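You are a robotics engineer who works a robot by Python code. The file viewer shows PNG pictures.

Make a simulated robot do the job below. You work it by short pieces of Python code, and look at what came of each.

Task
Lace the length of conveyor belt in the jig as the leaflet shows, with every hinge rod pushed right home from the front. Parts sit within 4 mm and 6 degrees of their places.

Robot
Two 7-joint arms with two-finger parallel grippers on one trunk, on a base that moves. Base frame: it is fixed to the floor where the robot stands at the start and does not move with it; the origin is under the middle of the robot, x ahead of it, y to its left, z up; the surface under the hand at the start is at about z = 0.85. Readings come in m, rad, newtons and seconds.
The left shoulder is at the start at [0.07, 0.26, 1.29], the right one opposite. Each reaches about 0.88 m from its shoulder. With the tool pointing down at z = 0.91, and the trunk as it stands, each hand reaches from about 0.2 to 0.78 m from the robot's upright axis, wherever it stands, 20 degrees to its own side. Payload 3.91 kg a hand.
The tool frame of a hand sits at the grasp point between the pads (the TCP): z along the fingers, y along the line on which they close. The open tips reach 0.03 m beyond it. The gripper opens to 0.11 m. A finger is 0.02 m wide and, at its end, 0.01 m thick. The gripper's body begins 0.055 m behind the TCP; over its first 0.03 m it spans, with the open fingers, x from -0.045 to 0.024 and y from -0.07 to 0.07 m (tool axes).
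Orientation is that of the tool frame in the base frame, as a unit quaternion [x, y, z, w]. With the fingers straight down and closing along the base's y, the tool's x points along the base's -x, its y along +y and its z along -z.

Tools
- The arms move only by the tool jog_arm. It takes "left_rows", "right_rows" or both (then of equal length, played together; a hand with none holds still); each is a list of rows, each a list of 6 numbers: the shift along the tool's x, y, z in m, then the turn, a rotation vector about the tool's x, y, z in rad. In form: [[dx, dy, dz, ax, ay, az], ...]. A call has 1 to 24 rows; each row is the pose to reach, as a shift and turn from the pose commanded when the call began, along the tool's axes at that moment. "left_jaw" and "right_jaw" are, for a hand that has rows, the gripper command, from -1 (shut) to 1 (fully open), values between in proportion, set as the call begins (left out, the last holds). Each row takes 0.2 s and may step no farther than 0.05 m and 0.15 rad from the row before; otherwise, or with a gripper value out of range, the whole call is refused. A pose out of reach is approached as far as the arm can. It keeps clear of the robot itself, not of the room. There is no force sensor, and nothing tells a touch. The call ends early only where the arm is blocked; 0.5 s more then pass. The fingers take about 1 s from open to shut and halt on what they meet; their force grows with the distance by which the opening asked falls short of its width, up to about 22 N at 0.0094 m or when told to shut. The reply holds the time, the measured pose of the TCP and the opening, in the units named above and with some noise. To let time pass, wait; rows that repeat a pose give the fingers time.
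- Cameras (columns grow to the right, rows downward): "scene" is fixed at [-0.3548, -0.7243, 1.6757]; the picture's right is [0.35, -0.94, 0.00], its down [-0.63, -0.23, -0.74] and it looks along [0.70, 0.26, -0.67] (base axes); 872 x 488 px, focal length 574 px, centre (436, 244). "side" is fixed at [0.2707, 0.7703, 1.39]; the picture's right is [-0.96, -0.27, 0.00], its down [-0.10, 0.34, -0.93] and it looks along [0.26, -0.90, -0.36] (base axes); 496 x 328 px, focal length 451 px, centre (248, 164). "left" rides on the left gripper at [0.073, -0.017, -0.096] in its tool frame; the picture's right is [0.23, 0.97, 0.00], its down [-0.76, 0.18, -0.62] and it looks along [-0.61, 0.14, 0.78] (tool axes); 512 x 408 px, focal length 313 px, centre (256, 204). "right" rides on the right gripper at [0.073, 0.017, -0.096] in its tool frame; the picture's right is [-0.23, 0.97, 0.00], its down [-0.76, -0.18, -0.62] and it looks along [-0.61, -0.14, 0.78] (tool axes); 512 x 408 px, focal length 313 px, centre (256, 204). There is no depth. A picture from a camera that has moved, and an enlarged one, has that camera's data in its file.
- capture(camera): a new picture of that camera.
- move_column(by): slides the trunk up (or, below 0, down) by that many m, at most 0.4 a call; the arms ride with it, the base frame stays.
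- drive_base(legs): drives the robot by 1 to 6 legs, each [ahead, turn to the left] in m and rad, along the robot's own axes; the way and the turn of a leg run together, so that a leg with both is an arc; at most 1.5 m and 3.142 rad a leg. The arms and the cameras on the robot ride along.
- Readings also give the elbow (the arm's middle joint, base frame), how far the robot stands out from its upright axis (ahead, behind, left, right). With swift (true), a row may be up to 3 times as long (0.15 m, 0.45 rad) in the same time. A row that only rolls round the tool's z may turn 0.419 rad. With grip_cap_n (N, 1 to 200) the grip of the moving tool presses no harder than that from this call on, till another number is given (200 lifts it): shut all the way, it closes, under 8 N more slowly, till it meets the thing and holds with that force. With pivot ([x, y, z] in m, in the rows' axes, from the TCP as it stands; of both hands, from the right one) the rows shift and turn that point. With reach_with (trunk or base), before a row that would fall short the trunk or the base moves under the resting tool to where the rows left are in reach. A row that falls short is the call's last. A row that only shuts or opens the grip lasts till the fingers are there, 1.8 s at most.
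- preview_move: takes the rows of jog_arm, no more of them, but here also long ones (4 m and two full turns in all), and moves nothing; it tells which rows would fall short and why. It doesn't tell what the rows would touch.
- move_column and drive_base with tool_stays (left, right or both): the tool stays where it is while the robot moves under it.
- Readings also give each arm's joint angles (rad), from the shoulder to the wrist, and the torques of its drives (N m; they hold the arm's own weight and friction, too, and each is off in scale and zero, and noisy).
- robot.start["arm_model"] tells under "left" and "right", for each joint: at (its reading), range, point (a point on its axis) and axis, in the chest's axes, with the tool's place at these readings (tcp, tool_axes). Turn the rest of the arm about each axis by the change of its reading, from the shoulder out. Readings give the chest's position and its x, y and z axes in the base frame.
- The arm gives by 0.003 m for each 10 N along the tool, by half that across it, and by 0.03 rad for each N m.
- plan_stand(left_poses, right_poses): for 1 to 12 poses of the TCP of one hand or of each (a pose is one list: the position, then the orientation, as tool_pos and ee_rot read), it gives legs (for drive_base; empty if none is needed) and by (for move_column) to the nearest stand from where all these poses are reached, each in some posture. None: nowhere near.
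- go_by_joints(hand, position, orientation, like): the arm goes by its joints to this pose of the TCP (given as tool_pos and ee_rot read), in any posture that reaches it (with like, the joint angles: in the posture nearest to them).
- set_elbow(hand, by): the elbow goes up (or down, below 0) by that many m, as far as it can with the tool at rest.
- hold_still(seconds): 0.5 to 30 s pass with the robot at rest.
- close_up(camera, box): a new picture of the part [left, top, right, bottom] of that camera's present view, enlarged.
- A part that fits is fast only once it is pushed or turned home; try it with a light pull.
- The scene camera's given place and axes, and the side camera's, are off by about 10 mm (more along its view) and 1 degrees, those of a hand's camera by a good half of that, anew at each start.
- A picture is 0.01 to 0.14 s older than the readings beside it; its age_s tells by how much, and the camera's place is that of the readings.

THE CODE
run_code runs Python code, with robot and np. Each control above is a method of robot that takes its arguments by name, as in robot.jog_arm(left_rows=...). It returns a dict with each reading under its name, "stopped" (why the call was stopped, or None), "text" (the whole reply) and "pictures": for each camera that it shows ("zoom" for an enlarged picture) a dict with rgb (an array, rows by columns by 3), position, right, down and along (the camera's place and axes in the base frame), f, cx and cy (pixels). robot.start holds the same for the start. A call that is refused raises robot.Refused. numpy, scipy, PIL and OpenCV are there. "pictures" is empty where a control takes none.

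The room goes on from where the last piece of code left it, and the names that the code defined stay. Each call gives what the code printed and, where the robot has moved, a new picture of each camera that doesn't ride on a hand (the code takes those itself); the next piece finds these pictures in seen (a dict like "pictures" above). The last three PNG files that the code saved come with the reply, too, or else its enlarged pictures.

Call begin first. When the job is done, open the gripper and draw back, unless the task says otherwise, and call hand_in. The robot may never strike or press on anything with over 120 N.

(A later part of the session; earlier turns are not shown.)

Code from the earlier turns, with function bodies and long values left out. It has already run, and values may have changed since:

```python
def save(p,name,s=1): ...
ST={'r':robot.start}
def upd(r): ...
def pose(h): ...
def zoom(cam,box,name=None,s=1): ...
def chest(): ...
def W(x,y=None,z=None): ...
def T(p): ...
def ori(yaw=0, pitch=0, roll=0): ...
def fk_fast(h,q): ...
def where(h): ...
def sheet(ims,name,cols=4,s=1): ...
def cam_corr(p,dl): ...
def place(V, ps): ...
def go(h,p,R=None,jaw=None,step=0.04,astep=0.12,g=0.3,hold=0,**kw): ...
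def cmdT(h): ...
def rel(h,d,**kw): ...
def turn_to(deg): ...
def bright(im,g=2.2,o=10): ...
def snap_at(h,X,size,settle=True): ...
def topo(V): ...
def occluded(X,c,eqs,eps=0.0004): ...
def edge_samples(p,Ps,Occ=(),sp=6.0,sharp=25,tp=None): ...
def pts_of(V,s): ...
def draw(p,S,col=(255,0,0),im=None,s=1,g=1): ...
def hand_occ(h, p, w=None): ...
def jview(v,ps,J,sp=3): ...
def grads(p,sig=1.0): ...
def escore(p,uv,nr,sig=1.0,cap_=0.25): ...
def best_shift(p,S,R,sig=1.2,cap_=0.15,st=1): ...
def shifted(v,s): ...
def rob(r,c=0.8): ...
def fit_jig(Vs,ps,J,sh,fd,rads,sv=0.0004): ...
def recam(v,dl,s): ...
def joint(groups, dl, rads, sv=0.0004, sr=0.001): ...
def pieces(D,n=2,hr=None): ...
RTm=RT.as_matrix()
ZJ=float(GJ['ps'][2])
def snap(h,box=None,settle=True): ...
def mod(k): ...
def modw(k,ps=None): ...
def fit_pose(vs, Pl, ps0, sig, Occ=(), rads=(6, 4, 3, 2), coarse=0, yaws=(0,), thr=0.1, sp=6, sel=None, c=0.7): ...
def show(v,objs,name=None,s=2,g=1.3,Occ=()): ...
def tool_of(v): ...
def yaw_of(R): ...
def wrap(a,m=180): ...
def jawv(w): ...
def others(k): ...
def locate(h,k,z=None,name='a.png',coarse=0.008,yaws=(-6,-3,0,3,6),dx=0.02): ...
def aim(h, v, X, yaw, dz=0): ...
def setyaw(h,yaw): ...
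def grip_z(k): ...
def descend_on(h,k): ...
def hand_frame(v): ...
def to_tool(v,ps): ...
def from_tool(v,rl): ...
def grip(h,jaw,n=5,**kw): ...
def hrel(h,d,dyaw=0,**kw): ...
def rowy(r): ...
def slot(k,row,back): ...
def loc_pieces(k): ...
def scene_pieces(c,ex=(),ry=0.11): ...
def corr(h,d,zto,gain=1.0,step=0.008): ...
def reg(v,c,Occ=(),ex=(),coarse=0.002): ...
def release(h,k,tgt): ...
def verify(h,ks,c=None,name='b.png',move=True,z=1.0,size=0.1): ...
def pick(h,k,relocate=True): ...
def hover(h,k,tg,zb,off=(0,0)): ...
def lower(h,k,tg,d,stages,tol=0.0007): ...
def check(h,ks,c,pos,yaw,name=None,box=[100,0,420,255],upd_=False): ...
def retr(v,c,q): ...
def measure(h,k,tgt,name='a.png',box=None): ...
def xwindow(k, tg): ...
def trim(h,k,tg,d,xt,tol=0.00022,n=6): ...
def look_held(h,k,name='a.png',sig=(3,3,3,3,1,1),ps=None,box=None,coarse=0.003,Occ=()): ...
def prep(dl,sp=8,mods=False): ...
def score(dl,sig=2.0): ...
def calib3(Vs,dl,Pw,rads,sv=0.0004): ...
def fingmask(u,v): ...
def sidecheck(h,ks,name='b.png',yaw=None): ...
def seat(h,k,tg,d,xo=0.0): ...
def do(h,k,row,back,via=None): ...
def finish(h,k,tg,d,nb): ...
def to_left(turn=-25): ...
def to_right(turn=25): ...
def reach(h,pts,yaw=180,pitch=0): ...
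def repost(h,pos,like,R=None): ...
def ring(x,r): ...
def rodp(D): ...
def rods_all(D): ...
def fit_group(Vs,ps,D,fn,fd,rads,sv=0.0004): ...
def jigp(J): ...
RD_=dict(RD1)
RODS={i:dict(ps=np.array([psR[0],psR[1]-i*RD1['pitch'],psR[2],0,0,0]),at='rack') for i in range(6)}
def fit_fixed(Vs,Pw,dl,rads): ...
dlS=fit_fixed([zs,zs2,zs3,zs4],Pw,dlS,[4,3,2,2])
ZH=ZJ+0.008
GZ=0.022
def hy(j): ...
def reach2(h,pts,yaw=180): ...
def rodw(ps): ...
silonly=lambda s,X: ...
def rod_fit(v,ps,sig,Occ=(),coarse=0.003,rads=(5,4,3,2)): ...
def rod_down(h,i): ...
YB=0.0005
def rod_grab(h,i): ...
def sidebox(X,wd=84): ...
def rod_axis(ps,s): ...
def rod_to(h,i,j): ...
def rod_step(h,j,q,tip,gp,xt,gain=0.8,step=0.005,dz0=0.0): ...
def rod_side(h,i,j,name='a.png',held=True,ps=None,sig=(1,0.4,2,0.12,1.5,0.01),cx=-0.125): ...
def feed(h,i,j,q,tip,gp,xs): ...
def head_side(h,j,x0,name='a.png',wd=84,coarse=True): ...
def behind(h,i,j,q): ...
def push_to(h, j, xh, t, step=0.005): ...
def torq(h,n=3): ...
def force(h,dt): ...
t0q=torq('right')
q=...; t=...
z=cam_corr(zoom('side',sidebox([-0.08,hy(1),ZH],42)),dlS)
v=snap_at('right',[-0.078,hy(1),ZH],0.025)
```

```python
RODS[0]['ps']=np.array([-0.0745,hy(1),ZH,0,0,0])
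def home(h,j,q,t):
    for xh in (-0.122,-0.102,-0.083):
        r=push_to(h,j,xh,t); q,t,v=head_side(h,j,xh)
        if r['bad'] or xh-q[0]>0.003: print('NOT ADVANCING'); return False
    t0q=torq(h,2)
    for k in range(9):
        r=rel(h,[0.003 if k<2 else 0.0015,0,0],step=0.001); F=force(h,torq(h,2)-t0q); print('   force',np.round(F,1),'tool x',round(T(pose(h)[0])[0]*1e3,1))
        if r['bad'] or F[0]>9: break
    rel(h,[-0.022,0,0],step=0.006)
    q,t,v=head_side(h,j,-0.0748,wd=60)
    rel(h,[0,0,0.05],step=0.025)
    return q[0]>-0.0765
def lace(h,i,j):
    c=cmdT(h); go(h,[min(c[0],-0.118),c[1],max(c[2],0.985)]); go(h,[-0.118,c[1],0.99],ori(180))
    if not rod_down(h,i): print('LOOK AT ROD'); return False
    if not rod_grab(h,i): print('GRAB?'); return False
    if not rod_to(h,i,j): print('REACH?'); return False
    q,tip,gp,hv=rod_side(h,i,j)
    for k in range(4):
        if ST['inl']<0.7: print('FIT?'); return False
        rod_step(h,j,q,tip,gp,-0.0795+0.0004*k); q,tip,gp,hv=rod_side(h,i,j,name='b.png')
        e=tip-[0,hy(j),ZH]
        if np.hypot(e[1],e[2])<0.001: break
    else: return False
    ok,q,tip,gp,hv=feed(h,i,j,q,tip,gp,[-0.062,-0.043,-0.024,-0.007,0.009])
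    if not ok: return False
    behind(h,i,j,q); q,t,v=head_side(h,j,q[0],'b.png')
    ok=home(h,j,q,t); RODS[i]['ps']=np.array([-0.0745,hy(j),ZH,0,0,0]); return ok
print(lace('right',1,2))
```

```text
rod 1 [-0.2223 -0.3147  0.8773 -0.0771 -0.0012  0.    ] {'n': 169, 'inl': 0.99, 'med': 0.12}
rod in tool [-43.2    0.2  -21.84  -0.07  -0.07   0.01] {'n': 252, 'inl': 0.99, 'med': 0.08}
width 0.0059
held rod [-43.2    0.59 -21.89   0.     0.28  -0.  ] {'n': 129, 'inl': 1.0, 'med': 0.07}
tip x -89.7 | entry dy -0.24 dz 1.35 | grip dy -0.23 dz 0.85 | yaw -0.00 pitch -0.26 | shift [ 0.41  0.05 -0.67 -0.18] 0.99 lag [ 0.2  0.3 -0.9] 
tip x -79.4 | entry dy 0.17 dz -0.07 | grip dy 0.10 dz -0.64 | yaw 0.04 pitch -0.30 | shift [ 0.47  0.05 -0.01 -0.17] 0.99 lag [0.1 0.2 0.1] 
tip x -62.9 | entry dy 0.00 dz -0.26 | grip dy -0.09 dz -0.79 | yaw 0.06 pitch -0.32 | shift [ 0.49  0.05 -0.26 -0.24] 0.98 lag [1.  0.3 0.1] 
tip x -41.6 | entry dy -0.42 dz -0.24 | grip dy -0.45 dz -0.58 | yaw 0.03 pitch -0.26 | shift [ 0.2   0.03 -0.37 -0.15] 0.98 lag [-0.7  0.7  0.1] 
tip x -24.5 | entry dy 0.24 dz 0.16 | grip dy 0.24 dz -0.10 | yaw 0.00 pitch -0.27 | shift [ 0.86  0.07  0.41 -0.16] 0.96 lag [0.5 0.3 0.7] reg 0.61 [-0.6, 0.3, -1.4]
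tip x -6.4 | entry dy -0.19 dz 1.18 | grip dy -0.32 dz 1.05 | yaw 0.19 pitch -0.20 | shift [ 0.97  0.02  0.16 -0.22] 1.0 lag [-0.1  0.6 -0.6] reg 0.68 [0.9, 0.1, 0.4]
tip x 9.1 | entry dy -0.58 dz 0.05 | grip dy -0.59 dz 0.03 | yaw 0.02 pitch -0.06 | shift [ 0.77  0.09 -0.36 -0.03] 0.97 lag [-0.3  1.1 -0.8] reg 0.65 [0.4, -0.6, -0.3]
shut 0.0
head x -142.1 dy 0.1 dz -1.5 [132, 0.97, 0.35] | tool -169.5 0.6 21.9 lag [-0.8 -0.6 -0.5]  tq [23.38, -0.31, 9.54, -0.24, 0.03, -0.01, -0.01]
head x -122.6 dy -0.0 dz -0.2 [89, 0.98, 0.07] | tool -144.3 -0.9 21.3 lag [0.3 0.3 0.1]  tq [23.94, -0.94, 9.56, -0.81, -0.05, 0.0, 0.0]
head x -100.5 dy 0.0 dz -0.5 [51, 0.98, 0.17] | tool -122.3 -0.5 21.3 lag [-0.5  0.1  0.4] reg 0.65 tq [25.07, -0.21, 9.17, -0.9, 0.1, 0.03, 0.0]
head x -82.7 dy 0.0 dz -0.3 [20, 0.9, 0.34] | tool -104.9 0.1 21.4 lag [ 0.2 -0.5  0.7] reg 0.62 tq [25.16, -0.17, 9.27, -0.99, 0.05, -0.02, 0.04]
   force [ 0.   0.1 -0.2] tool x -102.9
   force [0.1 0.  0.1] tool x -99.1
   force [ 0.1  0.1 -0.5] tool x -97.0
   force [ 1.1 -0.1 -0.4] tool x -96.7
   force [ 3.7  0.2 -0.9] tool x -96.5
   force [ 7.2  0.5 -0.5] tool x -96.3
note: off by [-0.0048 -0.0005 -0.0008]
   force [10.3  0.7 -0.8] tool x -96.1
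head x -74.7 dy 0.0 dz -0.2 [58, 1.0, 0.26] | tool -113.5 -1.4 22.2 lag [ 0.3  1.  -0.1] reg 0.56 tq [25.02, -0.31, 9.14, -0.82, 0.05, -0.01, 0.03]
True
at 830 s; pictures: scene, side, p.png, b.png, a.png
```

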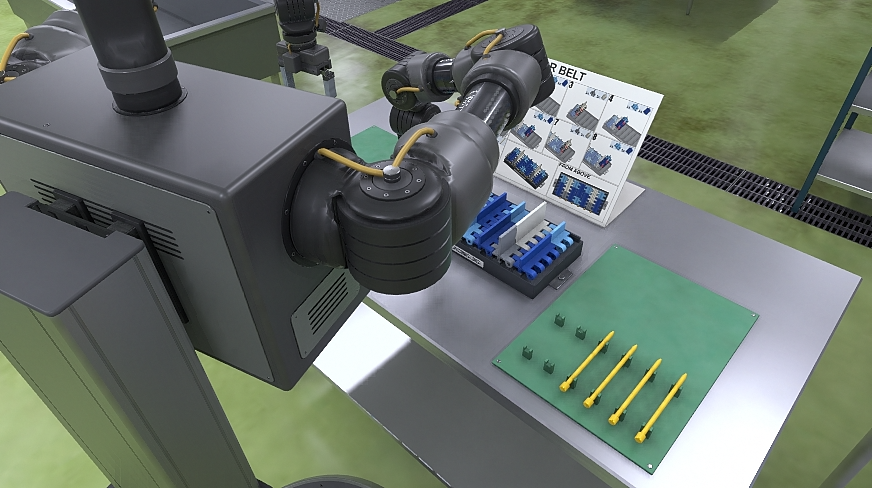

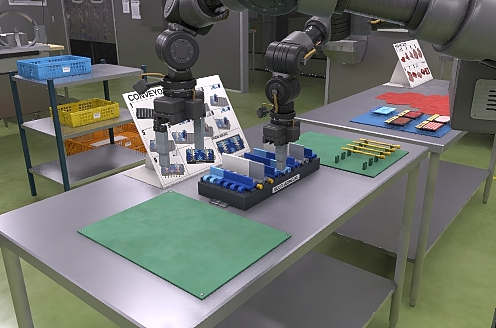

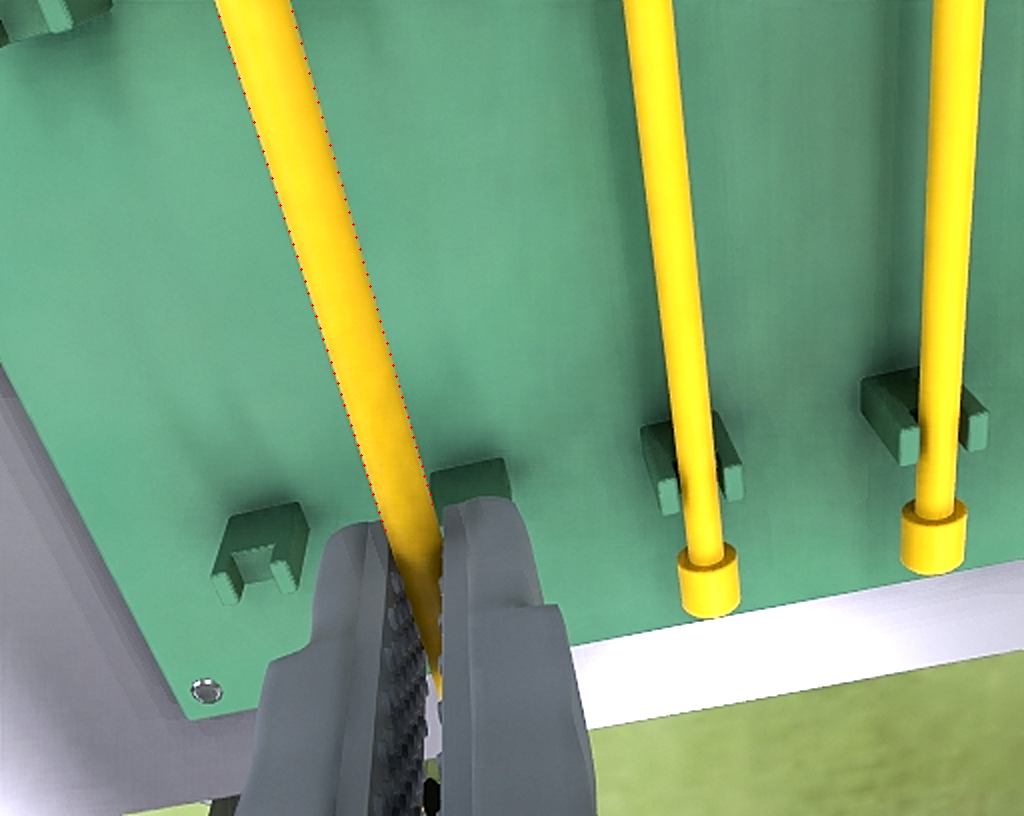

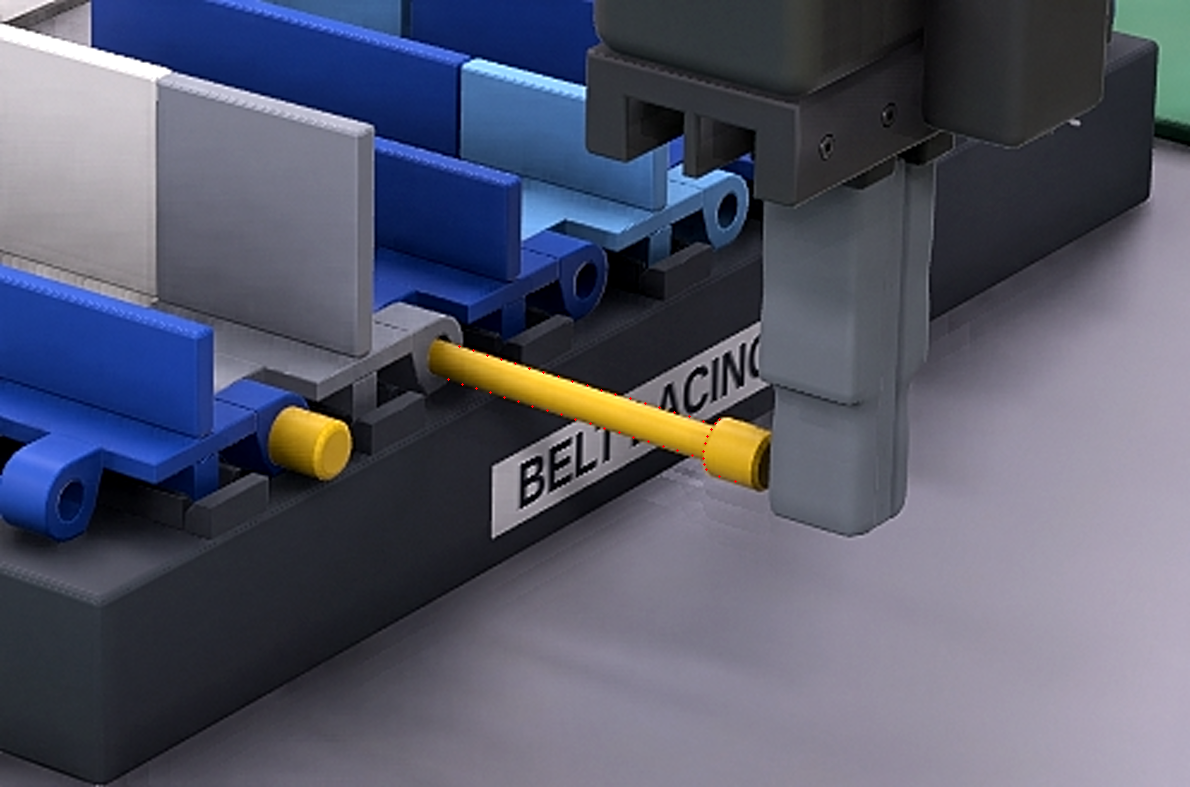

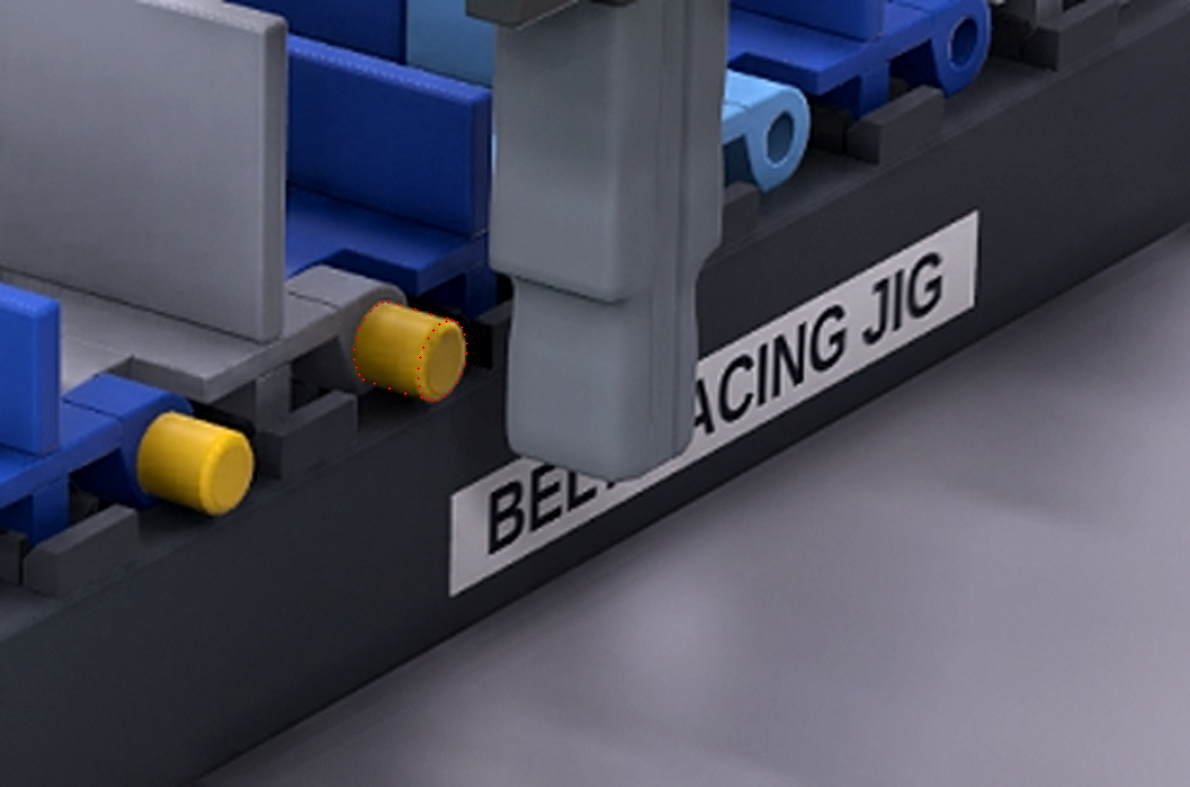

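```python
ok=lace('right',2,3); print(ok)
if ok: ok=lace('right',3,4); print(ok)
```

```text
rod 2 [-0.222  -0.3603  0.8772  0.0183 -0.0024  0.    ] {'n': 171, 'inl': 0.97, 'med': 0.06}
rod in tool [-43.79   0.21 -20.91  -0.11  -0.07   0.22] {'n': 247, 'inl': 0.98, 'med': 0.06}
width 0.0057
held rod [-43.79   0.51 -21.07   0.05   0.43  -0.  ] {'n': 130, 'inl': 1.0, 'med': 0.08}
tip x -89.3 | entry dy -0.35 dz 0.66 | grip dy -0.33 dz 0.35 | yaw -0.01 pitch -0.16 | shift [-0.59 -0.04 -0.55 -0.11] 0.98 lag [-0.9  0.2 -0.5] 
tip x -79.9 | entry dy 0.19 dz 0.05 | grip dy 0.33 dz -0.21 | yaw -0.07 pitch -0.14 | shift [-0.1   0.   -0.38 -0.08] 0.99 lag [ 0.  -0.1 -0.3] 
tip x -62.7 | entry dy -0.56 dz -0.57 | grip dy -0.50 dz -0.88 | yaw -0.03 pitch -0.19 | shift [-0.3  -0.03 -0.11 -0.16] 0.98 lag [0.5 0.6 0.7] 
tip x -42.3 | entry dy -0.74 dz 0.17 | grip dy -0.64 dz -0.05 | yaw -0.07 pitch -0.16 | shift [-0.63 -0.05 -0.36 -0.12] 0.97 lag [-0.5  1.   0. ] 
tip x -23.6 | entry dy -0.29 dz 0.92 | grip dy -0.34 dz 0.81 | yaw 0.06 pitch -0.11 | shift [ 0.28  0.01 -0.79 -0.16] 0.99 lag [-0.   1.1 -1.2] reg 0.73 [-0.5, 0.5, 0.0]
tip x -7.3 | entry dy 0.28 dz 0.11 | grip dy 0.23 dz -0.02 | yaw 0.07 pitch -0.18 | shift [ 0.53  0.01 -0.49 -0.15] 0.99 lag [ 0.5  0.7 -0.5] reg 0.71 [0.7, -0.4, -0.5]
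tip x 7.8 | entry dy -0.10 dz 0.20 | grip dy -0.13 dz 0.23 | yaw 0.07 pitch 0.07 | shift [ 0.06  0.   -0.26  0.14] 0.94 lag [ 1.3  0.9 -0.7] reg 0.7 [0.4, 0.7, -0.5]
shut 0.0001
head x -142.9 dy 0.1 dz -1.4 [130, 0.98, 0.32] | tool -171.1 1.0 22.2 lag [-0.5 -0.7 -1.4]  tq [22.87, 0.24, 9.61, 0.14, 0.02, 0.0, -0.01]
head x -121.7 dy 0.0 dz -0.3 [86, 0.97, 0.09] | tool -144.7 -0.6 20.8 lag [ 1.   0.1 -0.1]  tq [23.79, 0.01, 9.71, -0.39, -0.07, 0.0, 0.07]
head x -100.3 dy 0.0 dz -0.4 [50, 1.0, 0.09] | tool -123.2 -0.4 21.4 lag [ 1.  -0.  -0.2] reg 0.73 tq [24.19, -0.3, 9.33, -0.38, 0.02, 0.03, 0.05]
head x -81.3 dy 0.0 dz -0.5 [18, 1.0, 0.09] | tool -104.0 -0.6 21.8 lag [ 0.7  0.1 -0.3] reg 0.71 tq [24.47, 0.28, 9.4, -0.55, 0.02, -0.04, 0.08]
   force [-0.1  0.1 -0.3] tool x -100.7
   force [-0.1  0.  -0.4] tool x -97.4
   force [ 0.5  0.2 -0.2] tool x -96.6
   force [ 3.9  0.4 -0.7] tool x -96.3
   force [ 7.   0.6 -1. ] tool x -96.2
note: off by [-0.0047  0.0001  0.0018]
   force [10.   0.8 -0.9] tool x -95.9
head x -74.7 dy -0.0 dz -0.4 [42, 1.0, 0.38] | tool -114.7 -0.2 22.2 lag [ 1.4 -0.2 -0.6] reg 0.68 tq [24.43, -0.42, 9.64, -0.91, 0.06, 0.02, 0.01]
True
rod 3 [-0.2219 -0.4051  0.8773 -0.0737 -0.0019  0.    ] {'n': 173, 'inl': 0.98, 'med': 0.08}
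rod in tool [-43.93   0.39 -21.03   0.01   0.03  -0.19] {'n': 248, 'inl': 0.98, 'med': 0.07}
width 0.0057
held rod [-43.93   0.62 -21.08  -0.02   0.27  -0.  ] {'n': 128, 'inl': 1.0, 'med': 0.06}
note: off by [ 0.0003 -0.0024 -0.0038]
tip x -90.6 | entry dy 0.89 dz 1.06 | grip dy 1.06 dz 0.85 | yaw -0.09 pitch -0.11 | shift [-0.23 -0.03  0.62 -0.16] 0.98 lag [ 0.2 -0.6  0.2] 
tip x -78.8 | entry dy -0.56 dz -0.67 | grip dy -0.42 dz -0.90 | yaw -0.08 pitch -0.12 | shift [-0.46 -0.04  0.27 -0.12] 0.99 lag [-0.7  0.1  0.7] 
tip x -61.5 | entry dy 0.60 dz 0.00 | grip dy 0.68 dz -0.28 | yaw -0.05 pitch -0.18 | shift [-0.53 -0.06  0.52 -0.17] 0.99 lag [-1.3 -0.7  0.7] 
tip x -42.5 | entry dy -0.65 dz 0.17 | grip dy -0.61 dz -0.01 | yaw -0.03 pitch -0.14 | shift [ 0.14  0.03 -0.78 -0.22] 0.99 lag [-1.1  0.3 -0.7] 
tip x -25.1 | entry dy -0.05 dz -0.34 | grip dy 0.04 dz -0.59 | yaw -0.09 pitch -0.25 | shift [-0.03 -0.    0.02 -0.24] 0.97 lag [-0.2 -0.   0.7] reg 0.59 [-0.2, 0.8, -1.0]
tip x -7.4 | entry dy 0.05 dz 0.04 | grip dy 0.08 dz -0.14 | yaw -0.04 pitch -0.26 | shift [-0.04 -0.01  0.45 -0.23] 1.0 lag [ 0.2 -0.1  1. ] reg 0.61 [-1.1, 0.2, -0.5]
tip x 8.8 | entry dy -0.34 dz -0.41 | grip dy -0.32 dz -0.37 | yaw -0.04 pitch 0.09 | shift [0.5  0.04 0.55 0.07] 1.0 lag [0.9 0.3 1.2] reg 0.63 [-0.0, -0.2, -0.4]
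shut 0.0002
head x -142.1 dy 0.0 dz -1.3 [131, 0.98, 0.31] | tool -169.9 -0.4 21.3 lag [-0.6 -0.2  0.1]  tq [22.69, 0.45, 9.67, 0.04, 0.04, 0.04, 0.01]
head x -121.5 dy 0.0 dz -0.4 [82, 0.99, 0.16] | tool -143.5 -0.9 20.5 lag [-0.4  0.2  1.2]  tq [22.72, 0.62, 9.92, 0.34, 0.03, 0.02, 0.02]
head x -102.3 dy -0.0 dz -0.3 [51, 0.98, 0.16] | tool -123.6 -1.4 21.0 lag [0.  1.  1.5] reg 0.63 tq [23.68, 0.77, 9.64, -0.14, 0.04, -0.01, 0.07]
head x -81.7 dy 0.0 dz -0.3 [17, 1.0, 0.23] | tool -103.1 -0.6 22.6 lag [-1.1  0.6  0.4] reg 0.56 tq [24.51, 0.52, 9.77, -0.2, -0.01, -0.02, -0.01]
   force [ 0.2 -0.1  0.1] tool x -101.6
   force [ 0.2 -0.2 -0.3] tool x -99.8
   force [ 0.3 -0.1  0.1] tool x -96.3
   force [ 3.9  0.1 -0.3] tool x -95.9
   force [ 7.   0.3 -0.2] tool x -95.7
   force [ 9.9  0.5 -2.5] tool x -95.5
head x -74.6 dy 0.0 dz -0.5 [39, 1.0, 0.29] | tool -112.7 -1.7 21.3 lag [-1.4  1.8  1.7] reg 0.6 tq [23.88, 0.22, 9.87, -0.07, 0.06, 0.08, 0.02]
True
at 936 s; pictures: scene, side, p.png, b.png, a.png
```

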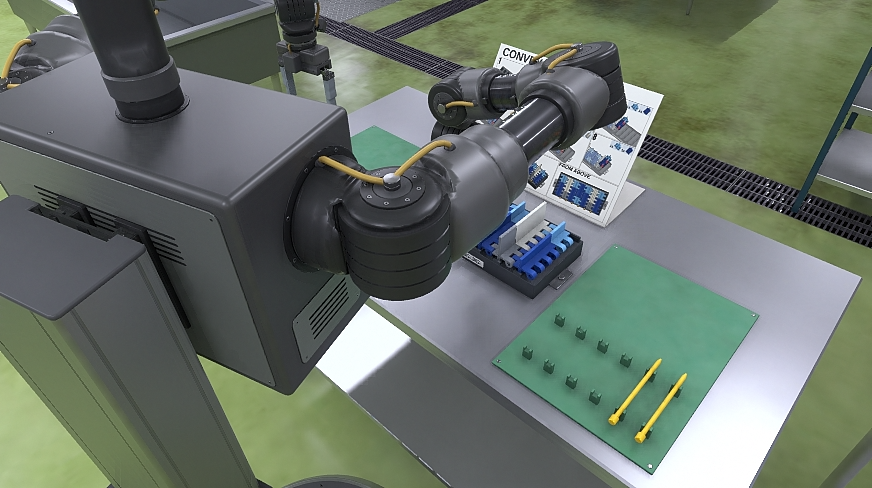

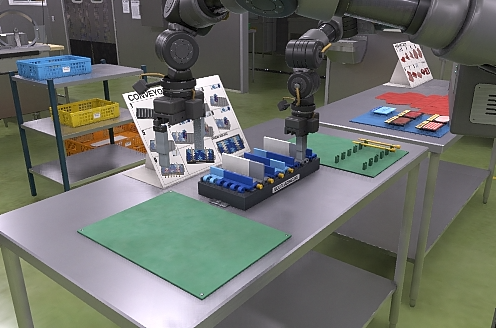

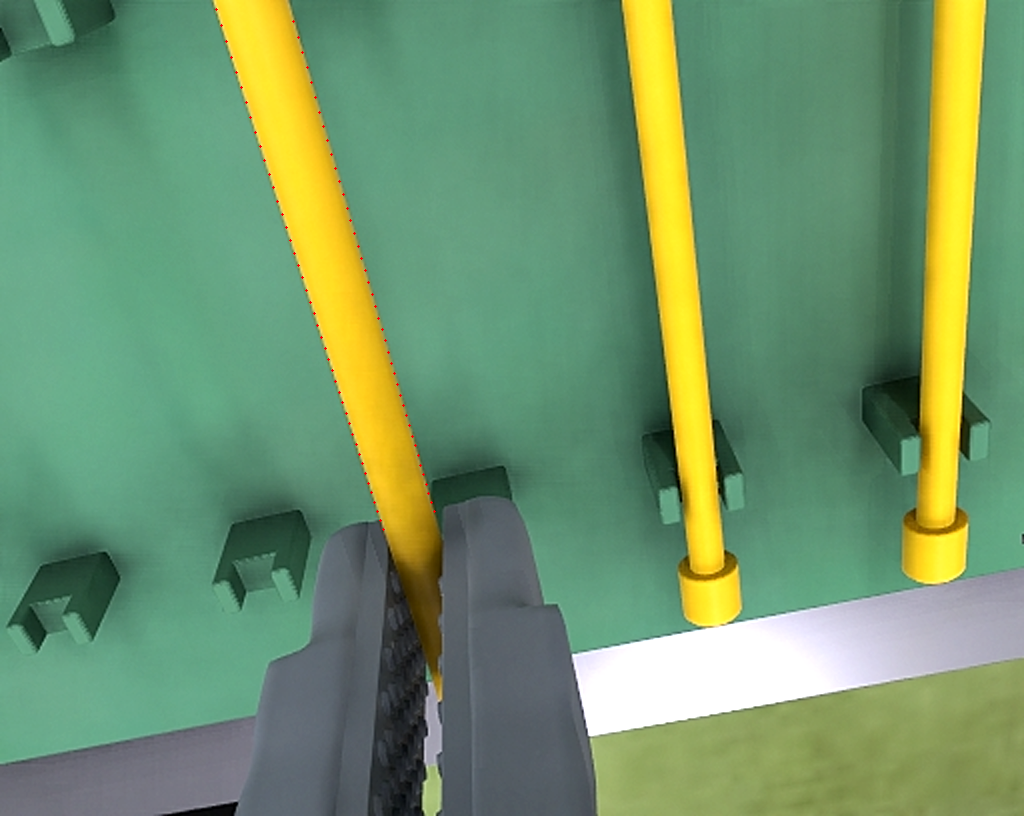

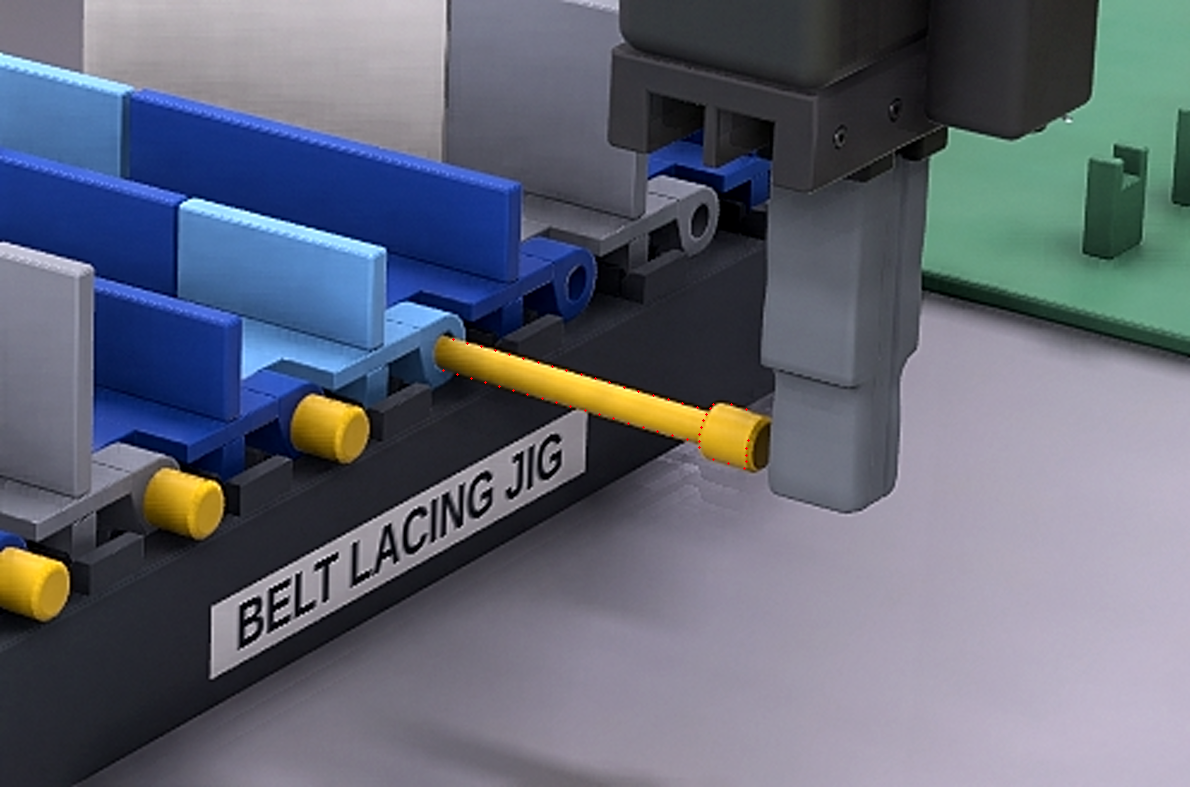

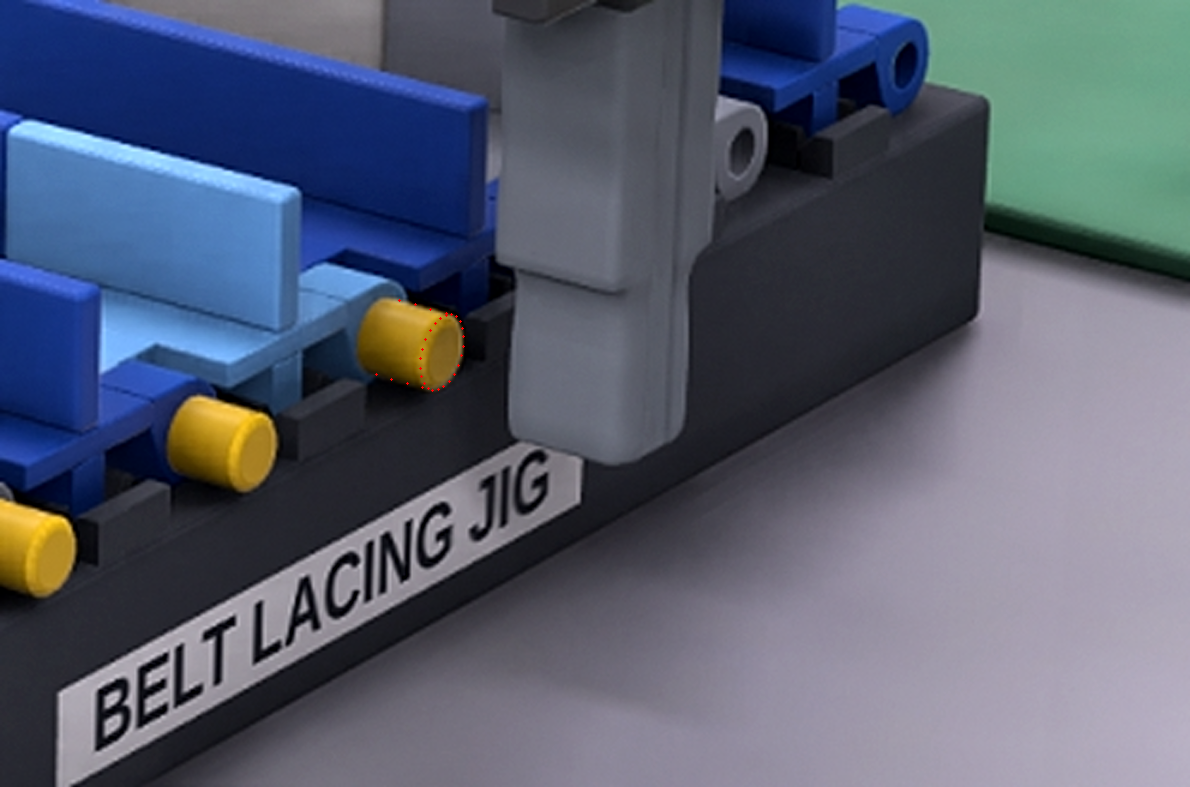

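```python
c=cmdT('right'); go('right',[-0.13,c[1],1.01]); turn_to(6); where('right'); where('left')
print(reach2('right',[[-0.117,-0.495,0.985],[-0.179,-0.495,0.9],[-0.21,-0.495,0.965],[-0.2,hy(6),0.96],[-0.2,hy(5),0.92],[-0.095,hy(5),0.92]]))
ok=lace('right',4,5); print(ok)
if ok: ok=lace('right',5,6); print(ok)
```

```text
base [-0.0248, -0.2689, -0.292] 6.222940165784337
right T [-0.1331 -0.1125  1.0098] ypr [169.71   0.08  -0.14] w 0.0002 q [ 1.68  0.28 -1.93  1.84 -1.22  0.02  0.26]
left T [-0.0274  0.32    1.0995] ypr [179.88   0.     0.  ] w 0.1095 q [ 1.88  0.41 -2.15  1.2  -1.24  0.42 -0.9 ]
[[ 0.05  1.74  1.13 -2.11  1.72 -1.18  0.02 -0.89]
 [ 0.    1.54  1.19 -2.17  1.81 -0.97 -0.15 -0.88]
 [ 0.14  1.72  1.32 -2.14  2.03 -1.17 -0.15 -0.79]
 [ 0.01  1.59  0.29 -2.    2.04 -1.18 -0.17  0.25]
 [ 0.09  1.5   0.15 -2.01  1.86 -1.15 -0.19  0.23]
 [ 0.02  1.52  0.14 -2.03  1.47 -1.11 -0.   -0.12]]
rod 4 [-0.2207 -0.4495  0.8772 -0.0429 -0.0024  0.    ] {'n': 171, 'inl': 0.99, 'med': 0.07}
rod in tool [-43.37  -0.33 -22.61   0.09  -0.05  -0.22] {'n': 250, 'inl': 0.99, 'med': 0.14}
width 0.0056
held rod [-43.37   0.55 -22.68  -0.     0.25  -0.  ] {'n': 127, 'inl': 1.0, 'med': 0.05}
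tip x -91.3 | entry dy -1.08 dz -0.92 | grip dy -0.97 dz -0.92 | yaw -0.06 pitch -0.00 | shift [-0.64 -0.04 -0.57 -0.13] 0.99 lag [0.4 0.7 0.3] 
tip x -79.1 | entry dy -0.27 dz -0.37 | grip dy -0.08 dz -0.40 | yaw -0.10 pitch -0.02 | shift [-1.03 -0.07 -0.15 -0.14] 0.99 lag [-0.3  0.6  0.9] 
tip x -62.1 | entry dy 0.08 dz 0.29 | grip dy 0.27 dz 0.21 | yaw -0.12 pitch -0.05 | shift [-0.96 -0.08  0.01 -0.17] 0.99 lag [-0.1  0.4  0.7] 
tip x -42.8 | entry dy 1.03 dz 0.82 | grip dy 1.11 dz 0.69 | yaw -0.06 pitch -0.10 | shift [-1.1  -0.1   0.46 -0.22] 0.98 lag [-0.4 -0.6  0.6] 
tip x -23.8 | entry dy -0.41 dz 0.67 | grip dy -0.45 dz 0.58 | yaw 0.04 pitch -0.10 | shift [-0.49 -0.01 -0.24 -0.16] 0.98 lag [-0.1  0.4 -0.4] reg 0.75 [-0.6, 0.4, -0.1]
tip x -7.8 | entry dy -0.22 dz 0.43 | grip dy -0.17 dz 0.39 | yaw -0.07 pitch -0.05 | shift [-0.67 -0.02  0.44 -0.15] 1.0 lag [0.6 0.5 0.2] reg 0.73 [0.0, -0.6, 0.2]
tip x 9.2 | entry dy 0.33 dz -0.24 | grip dy 0.34 dz -0.19 | yaw -0.03 pitch 0.13 | shift [-0.43 -0.01  0.57  0.03] 0.98 lag [0.6 0.  0.5] reg 0.75 [0.4, -0.9, -0.2]
shut 0.0
head x -142.3 dy 0.0 dz -1.3 [130, 0.99, 0.3] | tool -169.8 -1.3 22.7 lag [-0.4  1.2 -0.3]  tq [22.98, 0.23, 9.74, 0.14, 0.01, 0.08, 0.01]
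head x -121.9 dy 0.0 dz -0.7 [84, 1.0, 0.15] | tool -144.1 0.4 21.7 lag [ 0.5 -0.1  0.3]  tq [23.17, 0.36, 9.8, 0.12, 0.03, 0.03, 0.01]
head x -101.0 dy 0.0 dz -0.6 [48, 1.0, 0.1] | tool -123.5 0.6 22.3 lag [ 0.8 -0.8 -0.1] reg 0.77 tq [23.94, 0.8, 10.11, -0.29, 0.09, -0.01, 0.04]
head x -82.2 dy 0.0 dz -0.4 [18, 0.94, 0.14] | tool -104.2 0.2 21.4 lag [ 0.8 -0.9  0.6] reg 0.75 tq [24.79, 0.47, 9.46, -0.46, 0.05, 0.02, -0.04]
   force [-0.1 -0.   0.4] tool x -101.2
   force [-0.2  0.1  0.8] tool x -99.3
   force [-0.1  0.   0.5] tool x -96.9
   force [2.6 0.2 1. ] tool x -96.1
   force [3.9 0.2 0.8] tool x -96.1
note: off by [-0.0047 -0.0003  0.0002]
   force [6.4 0.3 0.7] tool x -96.0
note: off by [-0.0057 -0.0008  0.0003]
   force [11.1  0.7  1.3] tool x -95.7
head x -74.5 dy 0.0 dz -0.6 [41, 1.0, 0.29] | tool -112.0 -0.5 21.5 lag [ 0.1 -0.3  0.6] reg 0.74 tq [24.11, -0.36, 9.43, -0.76, 0.0, 0.1, -0.03]
True
rod 5 [-0.2221 -0.495   0.8772 -0.072  -0.002   0.    ] {'n': 169, 'inl': 0.99, 'med': 0.07}
rod in tool [-44.31   0.62 -22.29  -0.18  -0.06   0.17] {'n': 247, 'inl': 0.99, 'med': 0.08}
width 0.006
held rod [-44.32   0.66 -22.32  -0.06   0.27   0.  ] {'n': 127, 'inl': 1.0, 'med': 0.07}
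tip x -90.1 | entry dy -1.15 dz 1.56 | grip dy -1.36 dz 1.29 | yaw 0.11 pitch -0.14 | shift [ 0.16  0.02  0.2  -0.14] 0.99 lag [ 0.   1.  -0.9] 
tip x -79.6 | entry dy 0.43 dz 0.03 | grip dy 0.21 dz -0.20 | yaw 0.12 pitch -0.12 | shift [ 0.85  0.05  0.69 -0.12] 0.96 lag [ 0.8  0.3 -0.2] 
tip x -62.1 | entry dy -0.36 dz -0.22 | grip dy -0.59 dz -0.52 | yaw 0.14 pitch -0.18 | shift [ 0.36  0.02  0.35 -0.14] 0.99 lag [ 0.4  0.9 -0.2] 
tip x -42.1 | entry dy 0.69 dz 0.78 | grip dy 0.57 dz 0.59 | yaw 0.09 pitch -0.15 | shift [ 0.09  0.01  0.11 -0.09] 0.97 lag [-0.8 -0.  -1.3] 
tip x -23.8 | entry dy -0.64 dz 0.55 | grip dy -0.76 dz 0.39 | yaw 0.13 pitch -0.16 | shift [ 0.41  0.03  0.36 -0.12] 0.99 lag [-0.6  1.1 -1.2] reg 0.64 [0.9, -0.3, 0.5]
tip x -7.7 | entry dy 0.89 dz 0.67 | grip dy 0.88 dz 0.52 | yaw 0.00 pitch -0.21 | shift [ 0.84  0.02 -0.18 -0.22] 0.95 lag [ 0.5 -0.1 -1.9] reg 0.68 [-0.1, 0.6, -1.4]
tip x 9.1 | entry dy -0.41 dz 0.55 | grip dy -0.46 dz 0.48 | yaw 0.13 pitch -0.18 | shift [ 0.8   0.02 -0.27 -0.14] 0.95 lag [ 0.4  0.7 -2.3] reg 0.73 [0.3, -0.0, -0.8]
shut 0.0
head x -142.0 dy 0.0 dz -1.2 [122, 1.0, 0.31] | tool -168.9 -0.8 20.2 lag [-1.4  0.6  0.4]  tq [22.65, 0.28, 9.29, 0.29, 0.0, 0.01, 0.02]
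head x -123.1 dy 0.0 dz -0.4 [84, 0.99, 0.09] | tool -145.3 -0.5 21.7 lag [ 0.6  0.4 -0.3]  tq [23.46, 0.8, 9.3, 0.06, 0.02, -0.05, -0.01]
head x -101.0 dy 0.0 dz -0.2 [48, 1.0, 0.13] | tool -123.3 -0.6 23.1 lag [ 0.7  0.5 -1.6] reg 0.73 tq [23.57, 1.16, 9.56, -0.15, 0.03, 0.01, -0.02]
head x -81.6 dy 0.0 dz -0.3 [18, 0.94, 0.23] | tool -103.6 -0.6 23.2 lag [ 0.1  0.5 -2.3] reg 0.68 tq [24.31, 0.65, 9.28, -0.49, -0.01, -0.02, 0.01]
   force [-0.4 -0.1  1.3] tool x -99.5
   force [-0.1  0.   0.5] tool x -98.0
   force [-0.2  0.1  0.2] tool x -96.5
   force [3.  0.2 0.8] tool x -95.7
   force [ 6.6 -0.3  0.8] tool x -95.6
note: off by [-0.0039 -0.0011  0.0012]
   force [8.6 0.2 0.5] tool x -95.4
note: off by [-0.0048 -0.0006  0.0009]
   force [11.4  0.1  1.4] tool x -94.7
head x -74.9 dy -0.0 dz -0.3 [36, 0.92, 0.41] | tool -113.0 0.4 21.2 lag [ 1.1 -0.4 -0.2] reg 0.63 tq [24.39, -0.09, 9.6, -0.59, 0.08, 0.05, 0.03]
True
at 1049 s; pictures: scene, side, p.png, b.png, a.png
```

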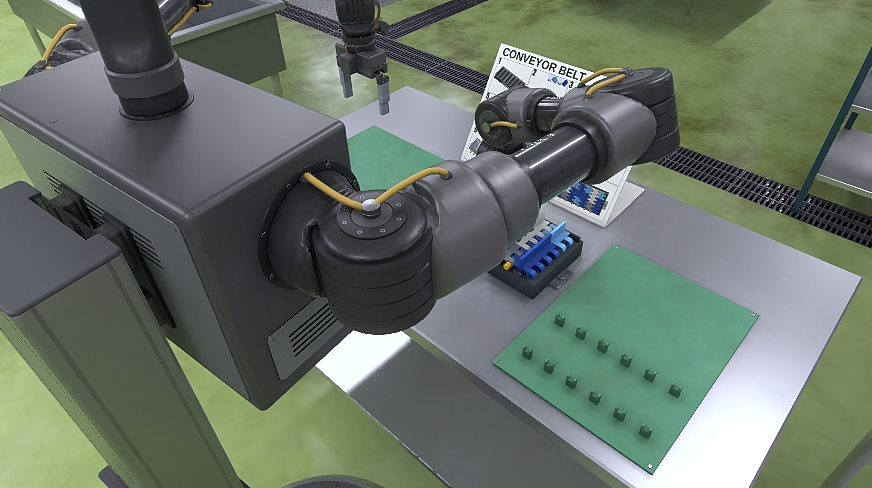

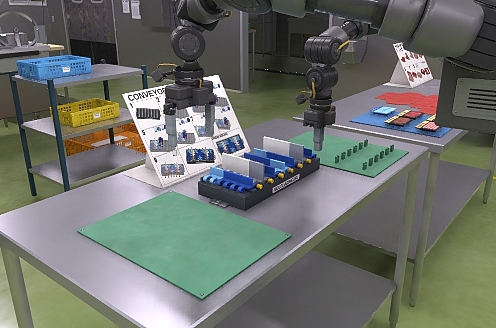

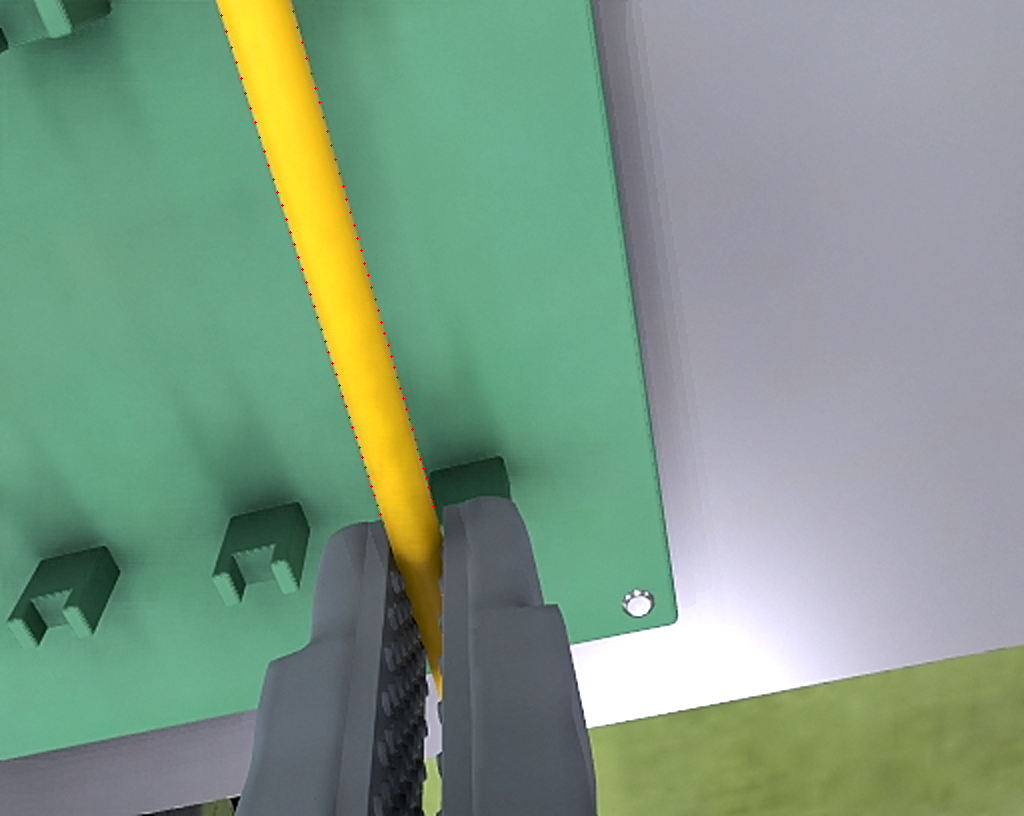

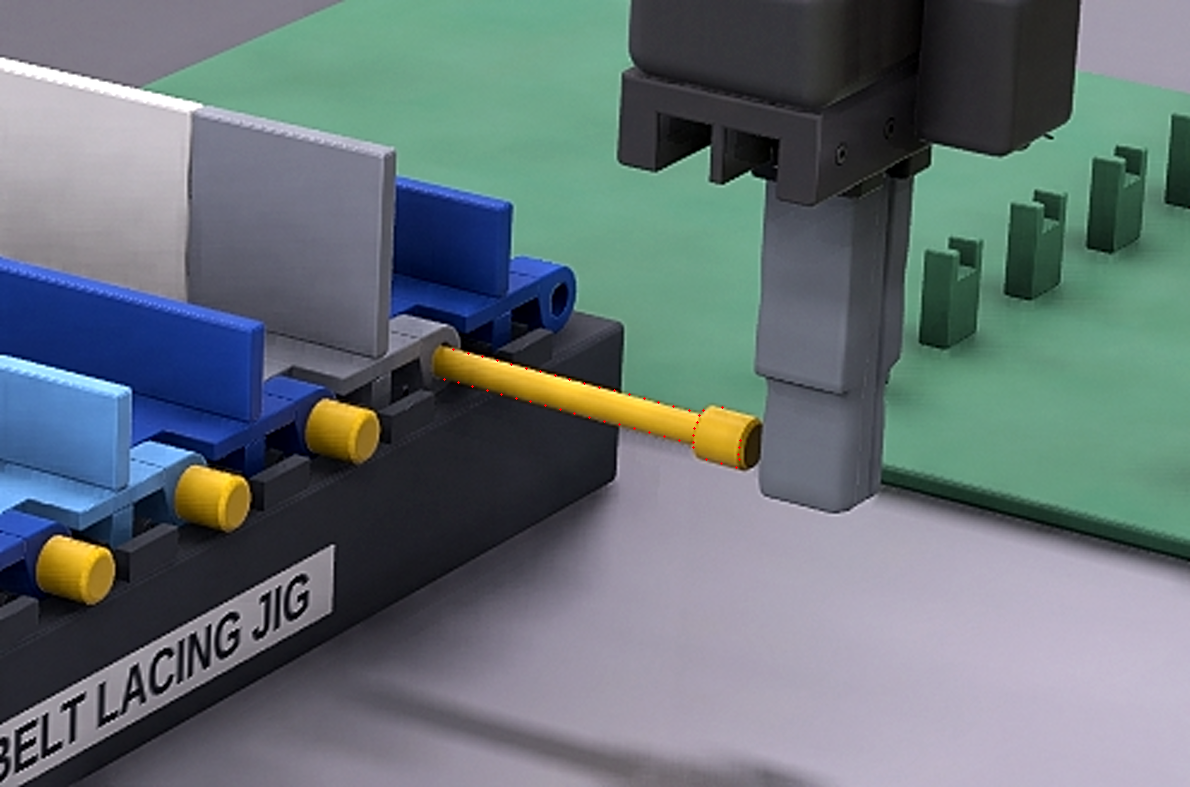

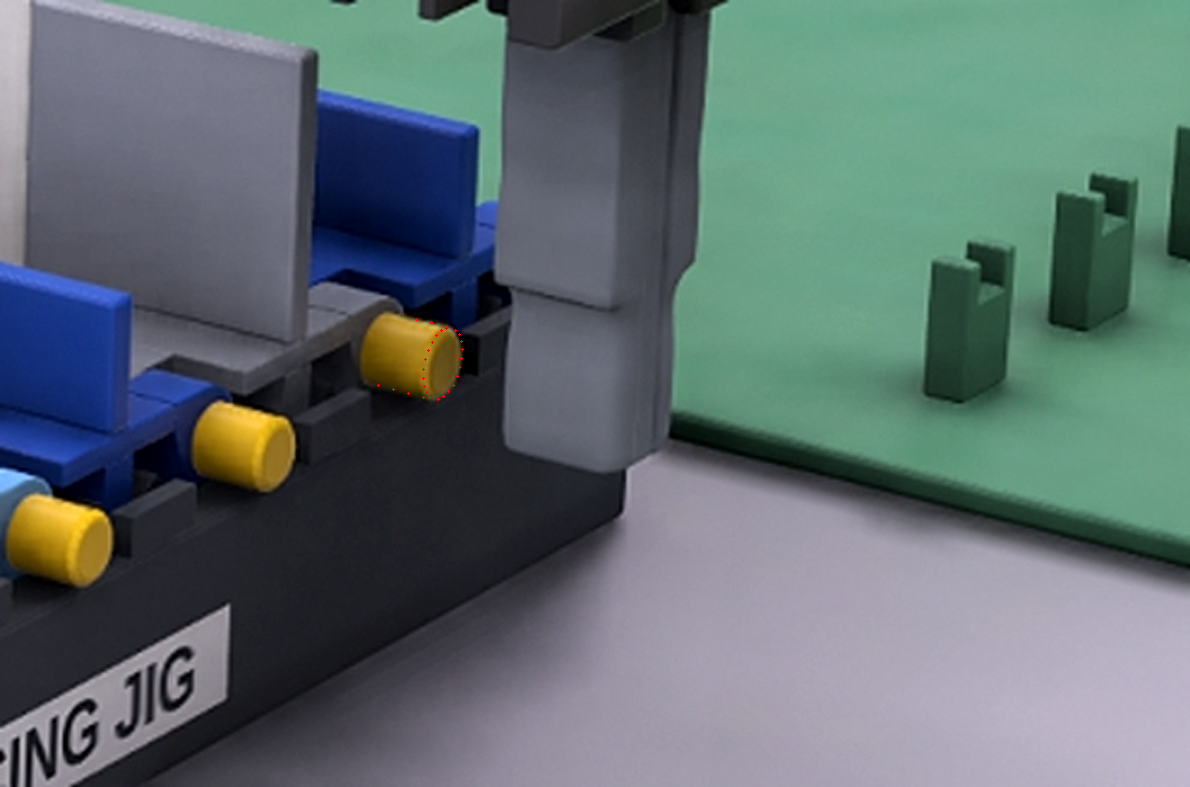

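```python
c=cmdT('right'); go('right',[-0.13,c[1],1.03],jaw=1); turn_to(20)
HV=[]; TV=[]
for j in (6,5,4,3,2,1):
    go('right',[-0.094,hy(j)-0.005,1.005],ori(90)); HV.append(snap_at('right',[-0.078,hy(j),ZH],0.022))
sheet([bright(v['rgb'],1.4,0) for v in HV[::-1]],'a.png',3,1.1)
ROW={1:['B1','L1'],2:['G1','W1'],3:['B4','L5'],4:['L2','B5'],5:['B2','L4'],6:['G2','W2'],7:['B3','L3']}
for r_ in (1,2,3,4,5,6,7):
    u,o=check('right',ROW[r_],(0,rowy(r_)),[0.0,rowy(r_)-0.03 if r_<3 else rowy(r_)+0.0,1.02],88,None,box=[92,0,412,255])
go('right',[0.0,-0.02,1.12],ori(175)); v=snap('right'); save(v,'b.png',2)
```

```text
base [-0.0219, -0.2714, -0.046] 20.317701926002588
reg {'n': 1171, 'inl': 0.75, 'med': 0.37, 'd': [0.9, -0.1, -1.2, 0.1, 0.1, 0.0]}
   B1 [ 1.16  0.07  0.32  0.36 -0.05 -0.17] {'n': 361, 'inl': 0.82, 'med': 0.41}
   L1 [ 0.86  0.29  0.18  0.31 -0.06 -0.06] {'n': 192, 'inl': 0.77, 'med': 0.3}
reg {'n': 1331, 'inl': 0.75, 'med': 0.46, 'd': [0.8, 0.1, -1.1, 0.2, 0.1, 0.1]}
   G1 [ 0.81 -0.03  0.34  0.02  0.06 -0.1 ] {'n': 184, 'inl': 0.91, 'med': 0.32}
   W1 [ 0.39 -0.59  0.36  0.04 -0.15 -0.12] {'n': 277, 'inl': 0.97, 'med': 0.37}
reg {'n': 1294, 'inl': 0.76, 'med': 0.4, 'd': [1.0, 0.4, -0.9, 0.1, 0.1, 0.0]}
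   B4 [ 1.07 -0.21  0.31  0.14  0.01  0.01] {'n': 423, 'inl': 0.89, 'med': 0.32}
   L5 [ 0.68 -0.07  0.24  0.21 -0.09 -0.03] {'n': 211, 'inl': 0.85, 'med': 0.28}
reg {'n': 1289, 'inl': 0.77, 'med': 0.44, 'd': [0.3, 0.4, -0.4, -0.1, 0.0, -0.1]}
   L2 [ 0.97 -0.17  0.14  0.61  0.05  0.32] {'n': 226, 'inl': 0.88, 'med': 0.26}
   B5 [ 0.45 -0.42  0.4   0.22 -0.11  0.04] {'n': 430, 'inl': 0.87, 'med': 0.37}
reg {'n': 1371, 'inl': 0.72, 'med': 0.44, 'd': [0.7, 0.0, -1.3, -0.0, -0.1, 0.1]}
   B2 [ 0.45 -0.11  0.3   0.1   0.13 -0.11] {'n': 447, 'inl': 0.89, 'med': 0.3}
   L4 [ 0.01  0.15  0.19  0.23 -0.01  0.08] {'n': 208, 'inl': 0.84, 'med': 0.21}
reg {'n': 1214, 'inl': 0.78, 'med': 0.47, 'd': [0.4, 0.7, -1.2, -0.1, 0.0, -0.1]}
   G2 [ 1.09 -0.25  0.19  0.6   0.08  0.33] {'n': 188, 'inl': 0.93, 'med': 0.34}
   W2 [ 0.68 -0.34  0.13  0.32 -0.06  0.29] {'n': 372, 'inl': 0.94, 'med': 0.31}
reg {'n': 764, 'inl': 0.8, 'med': 0.35, 'd': [1.3, 0.6, -0.4, 0.1, 0.1, 0.1]}
   B3 [ 0.4   0.16  0.36  0.02 -0.06  0.05] {'n': 466, 'inl': 0.83, 'med': 0.29}
   L3 [-0.1   0.28  0.19  0.02 -0.09  0.11] {'n': 226, 'inl': 0.87, 'med': 0.26}
at 1078 s; pictures: scene, side, a.png, b.png
```

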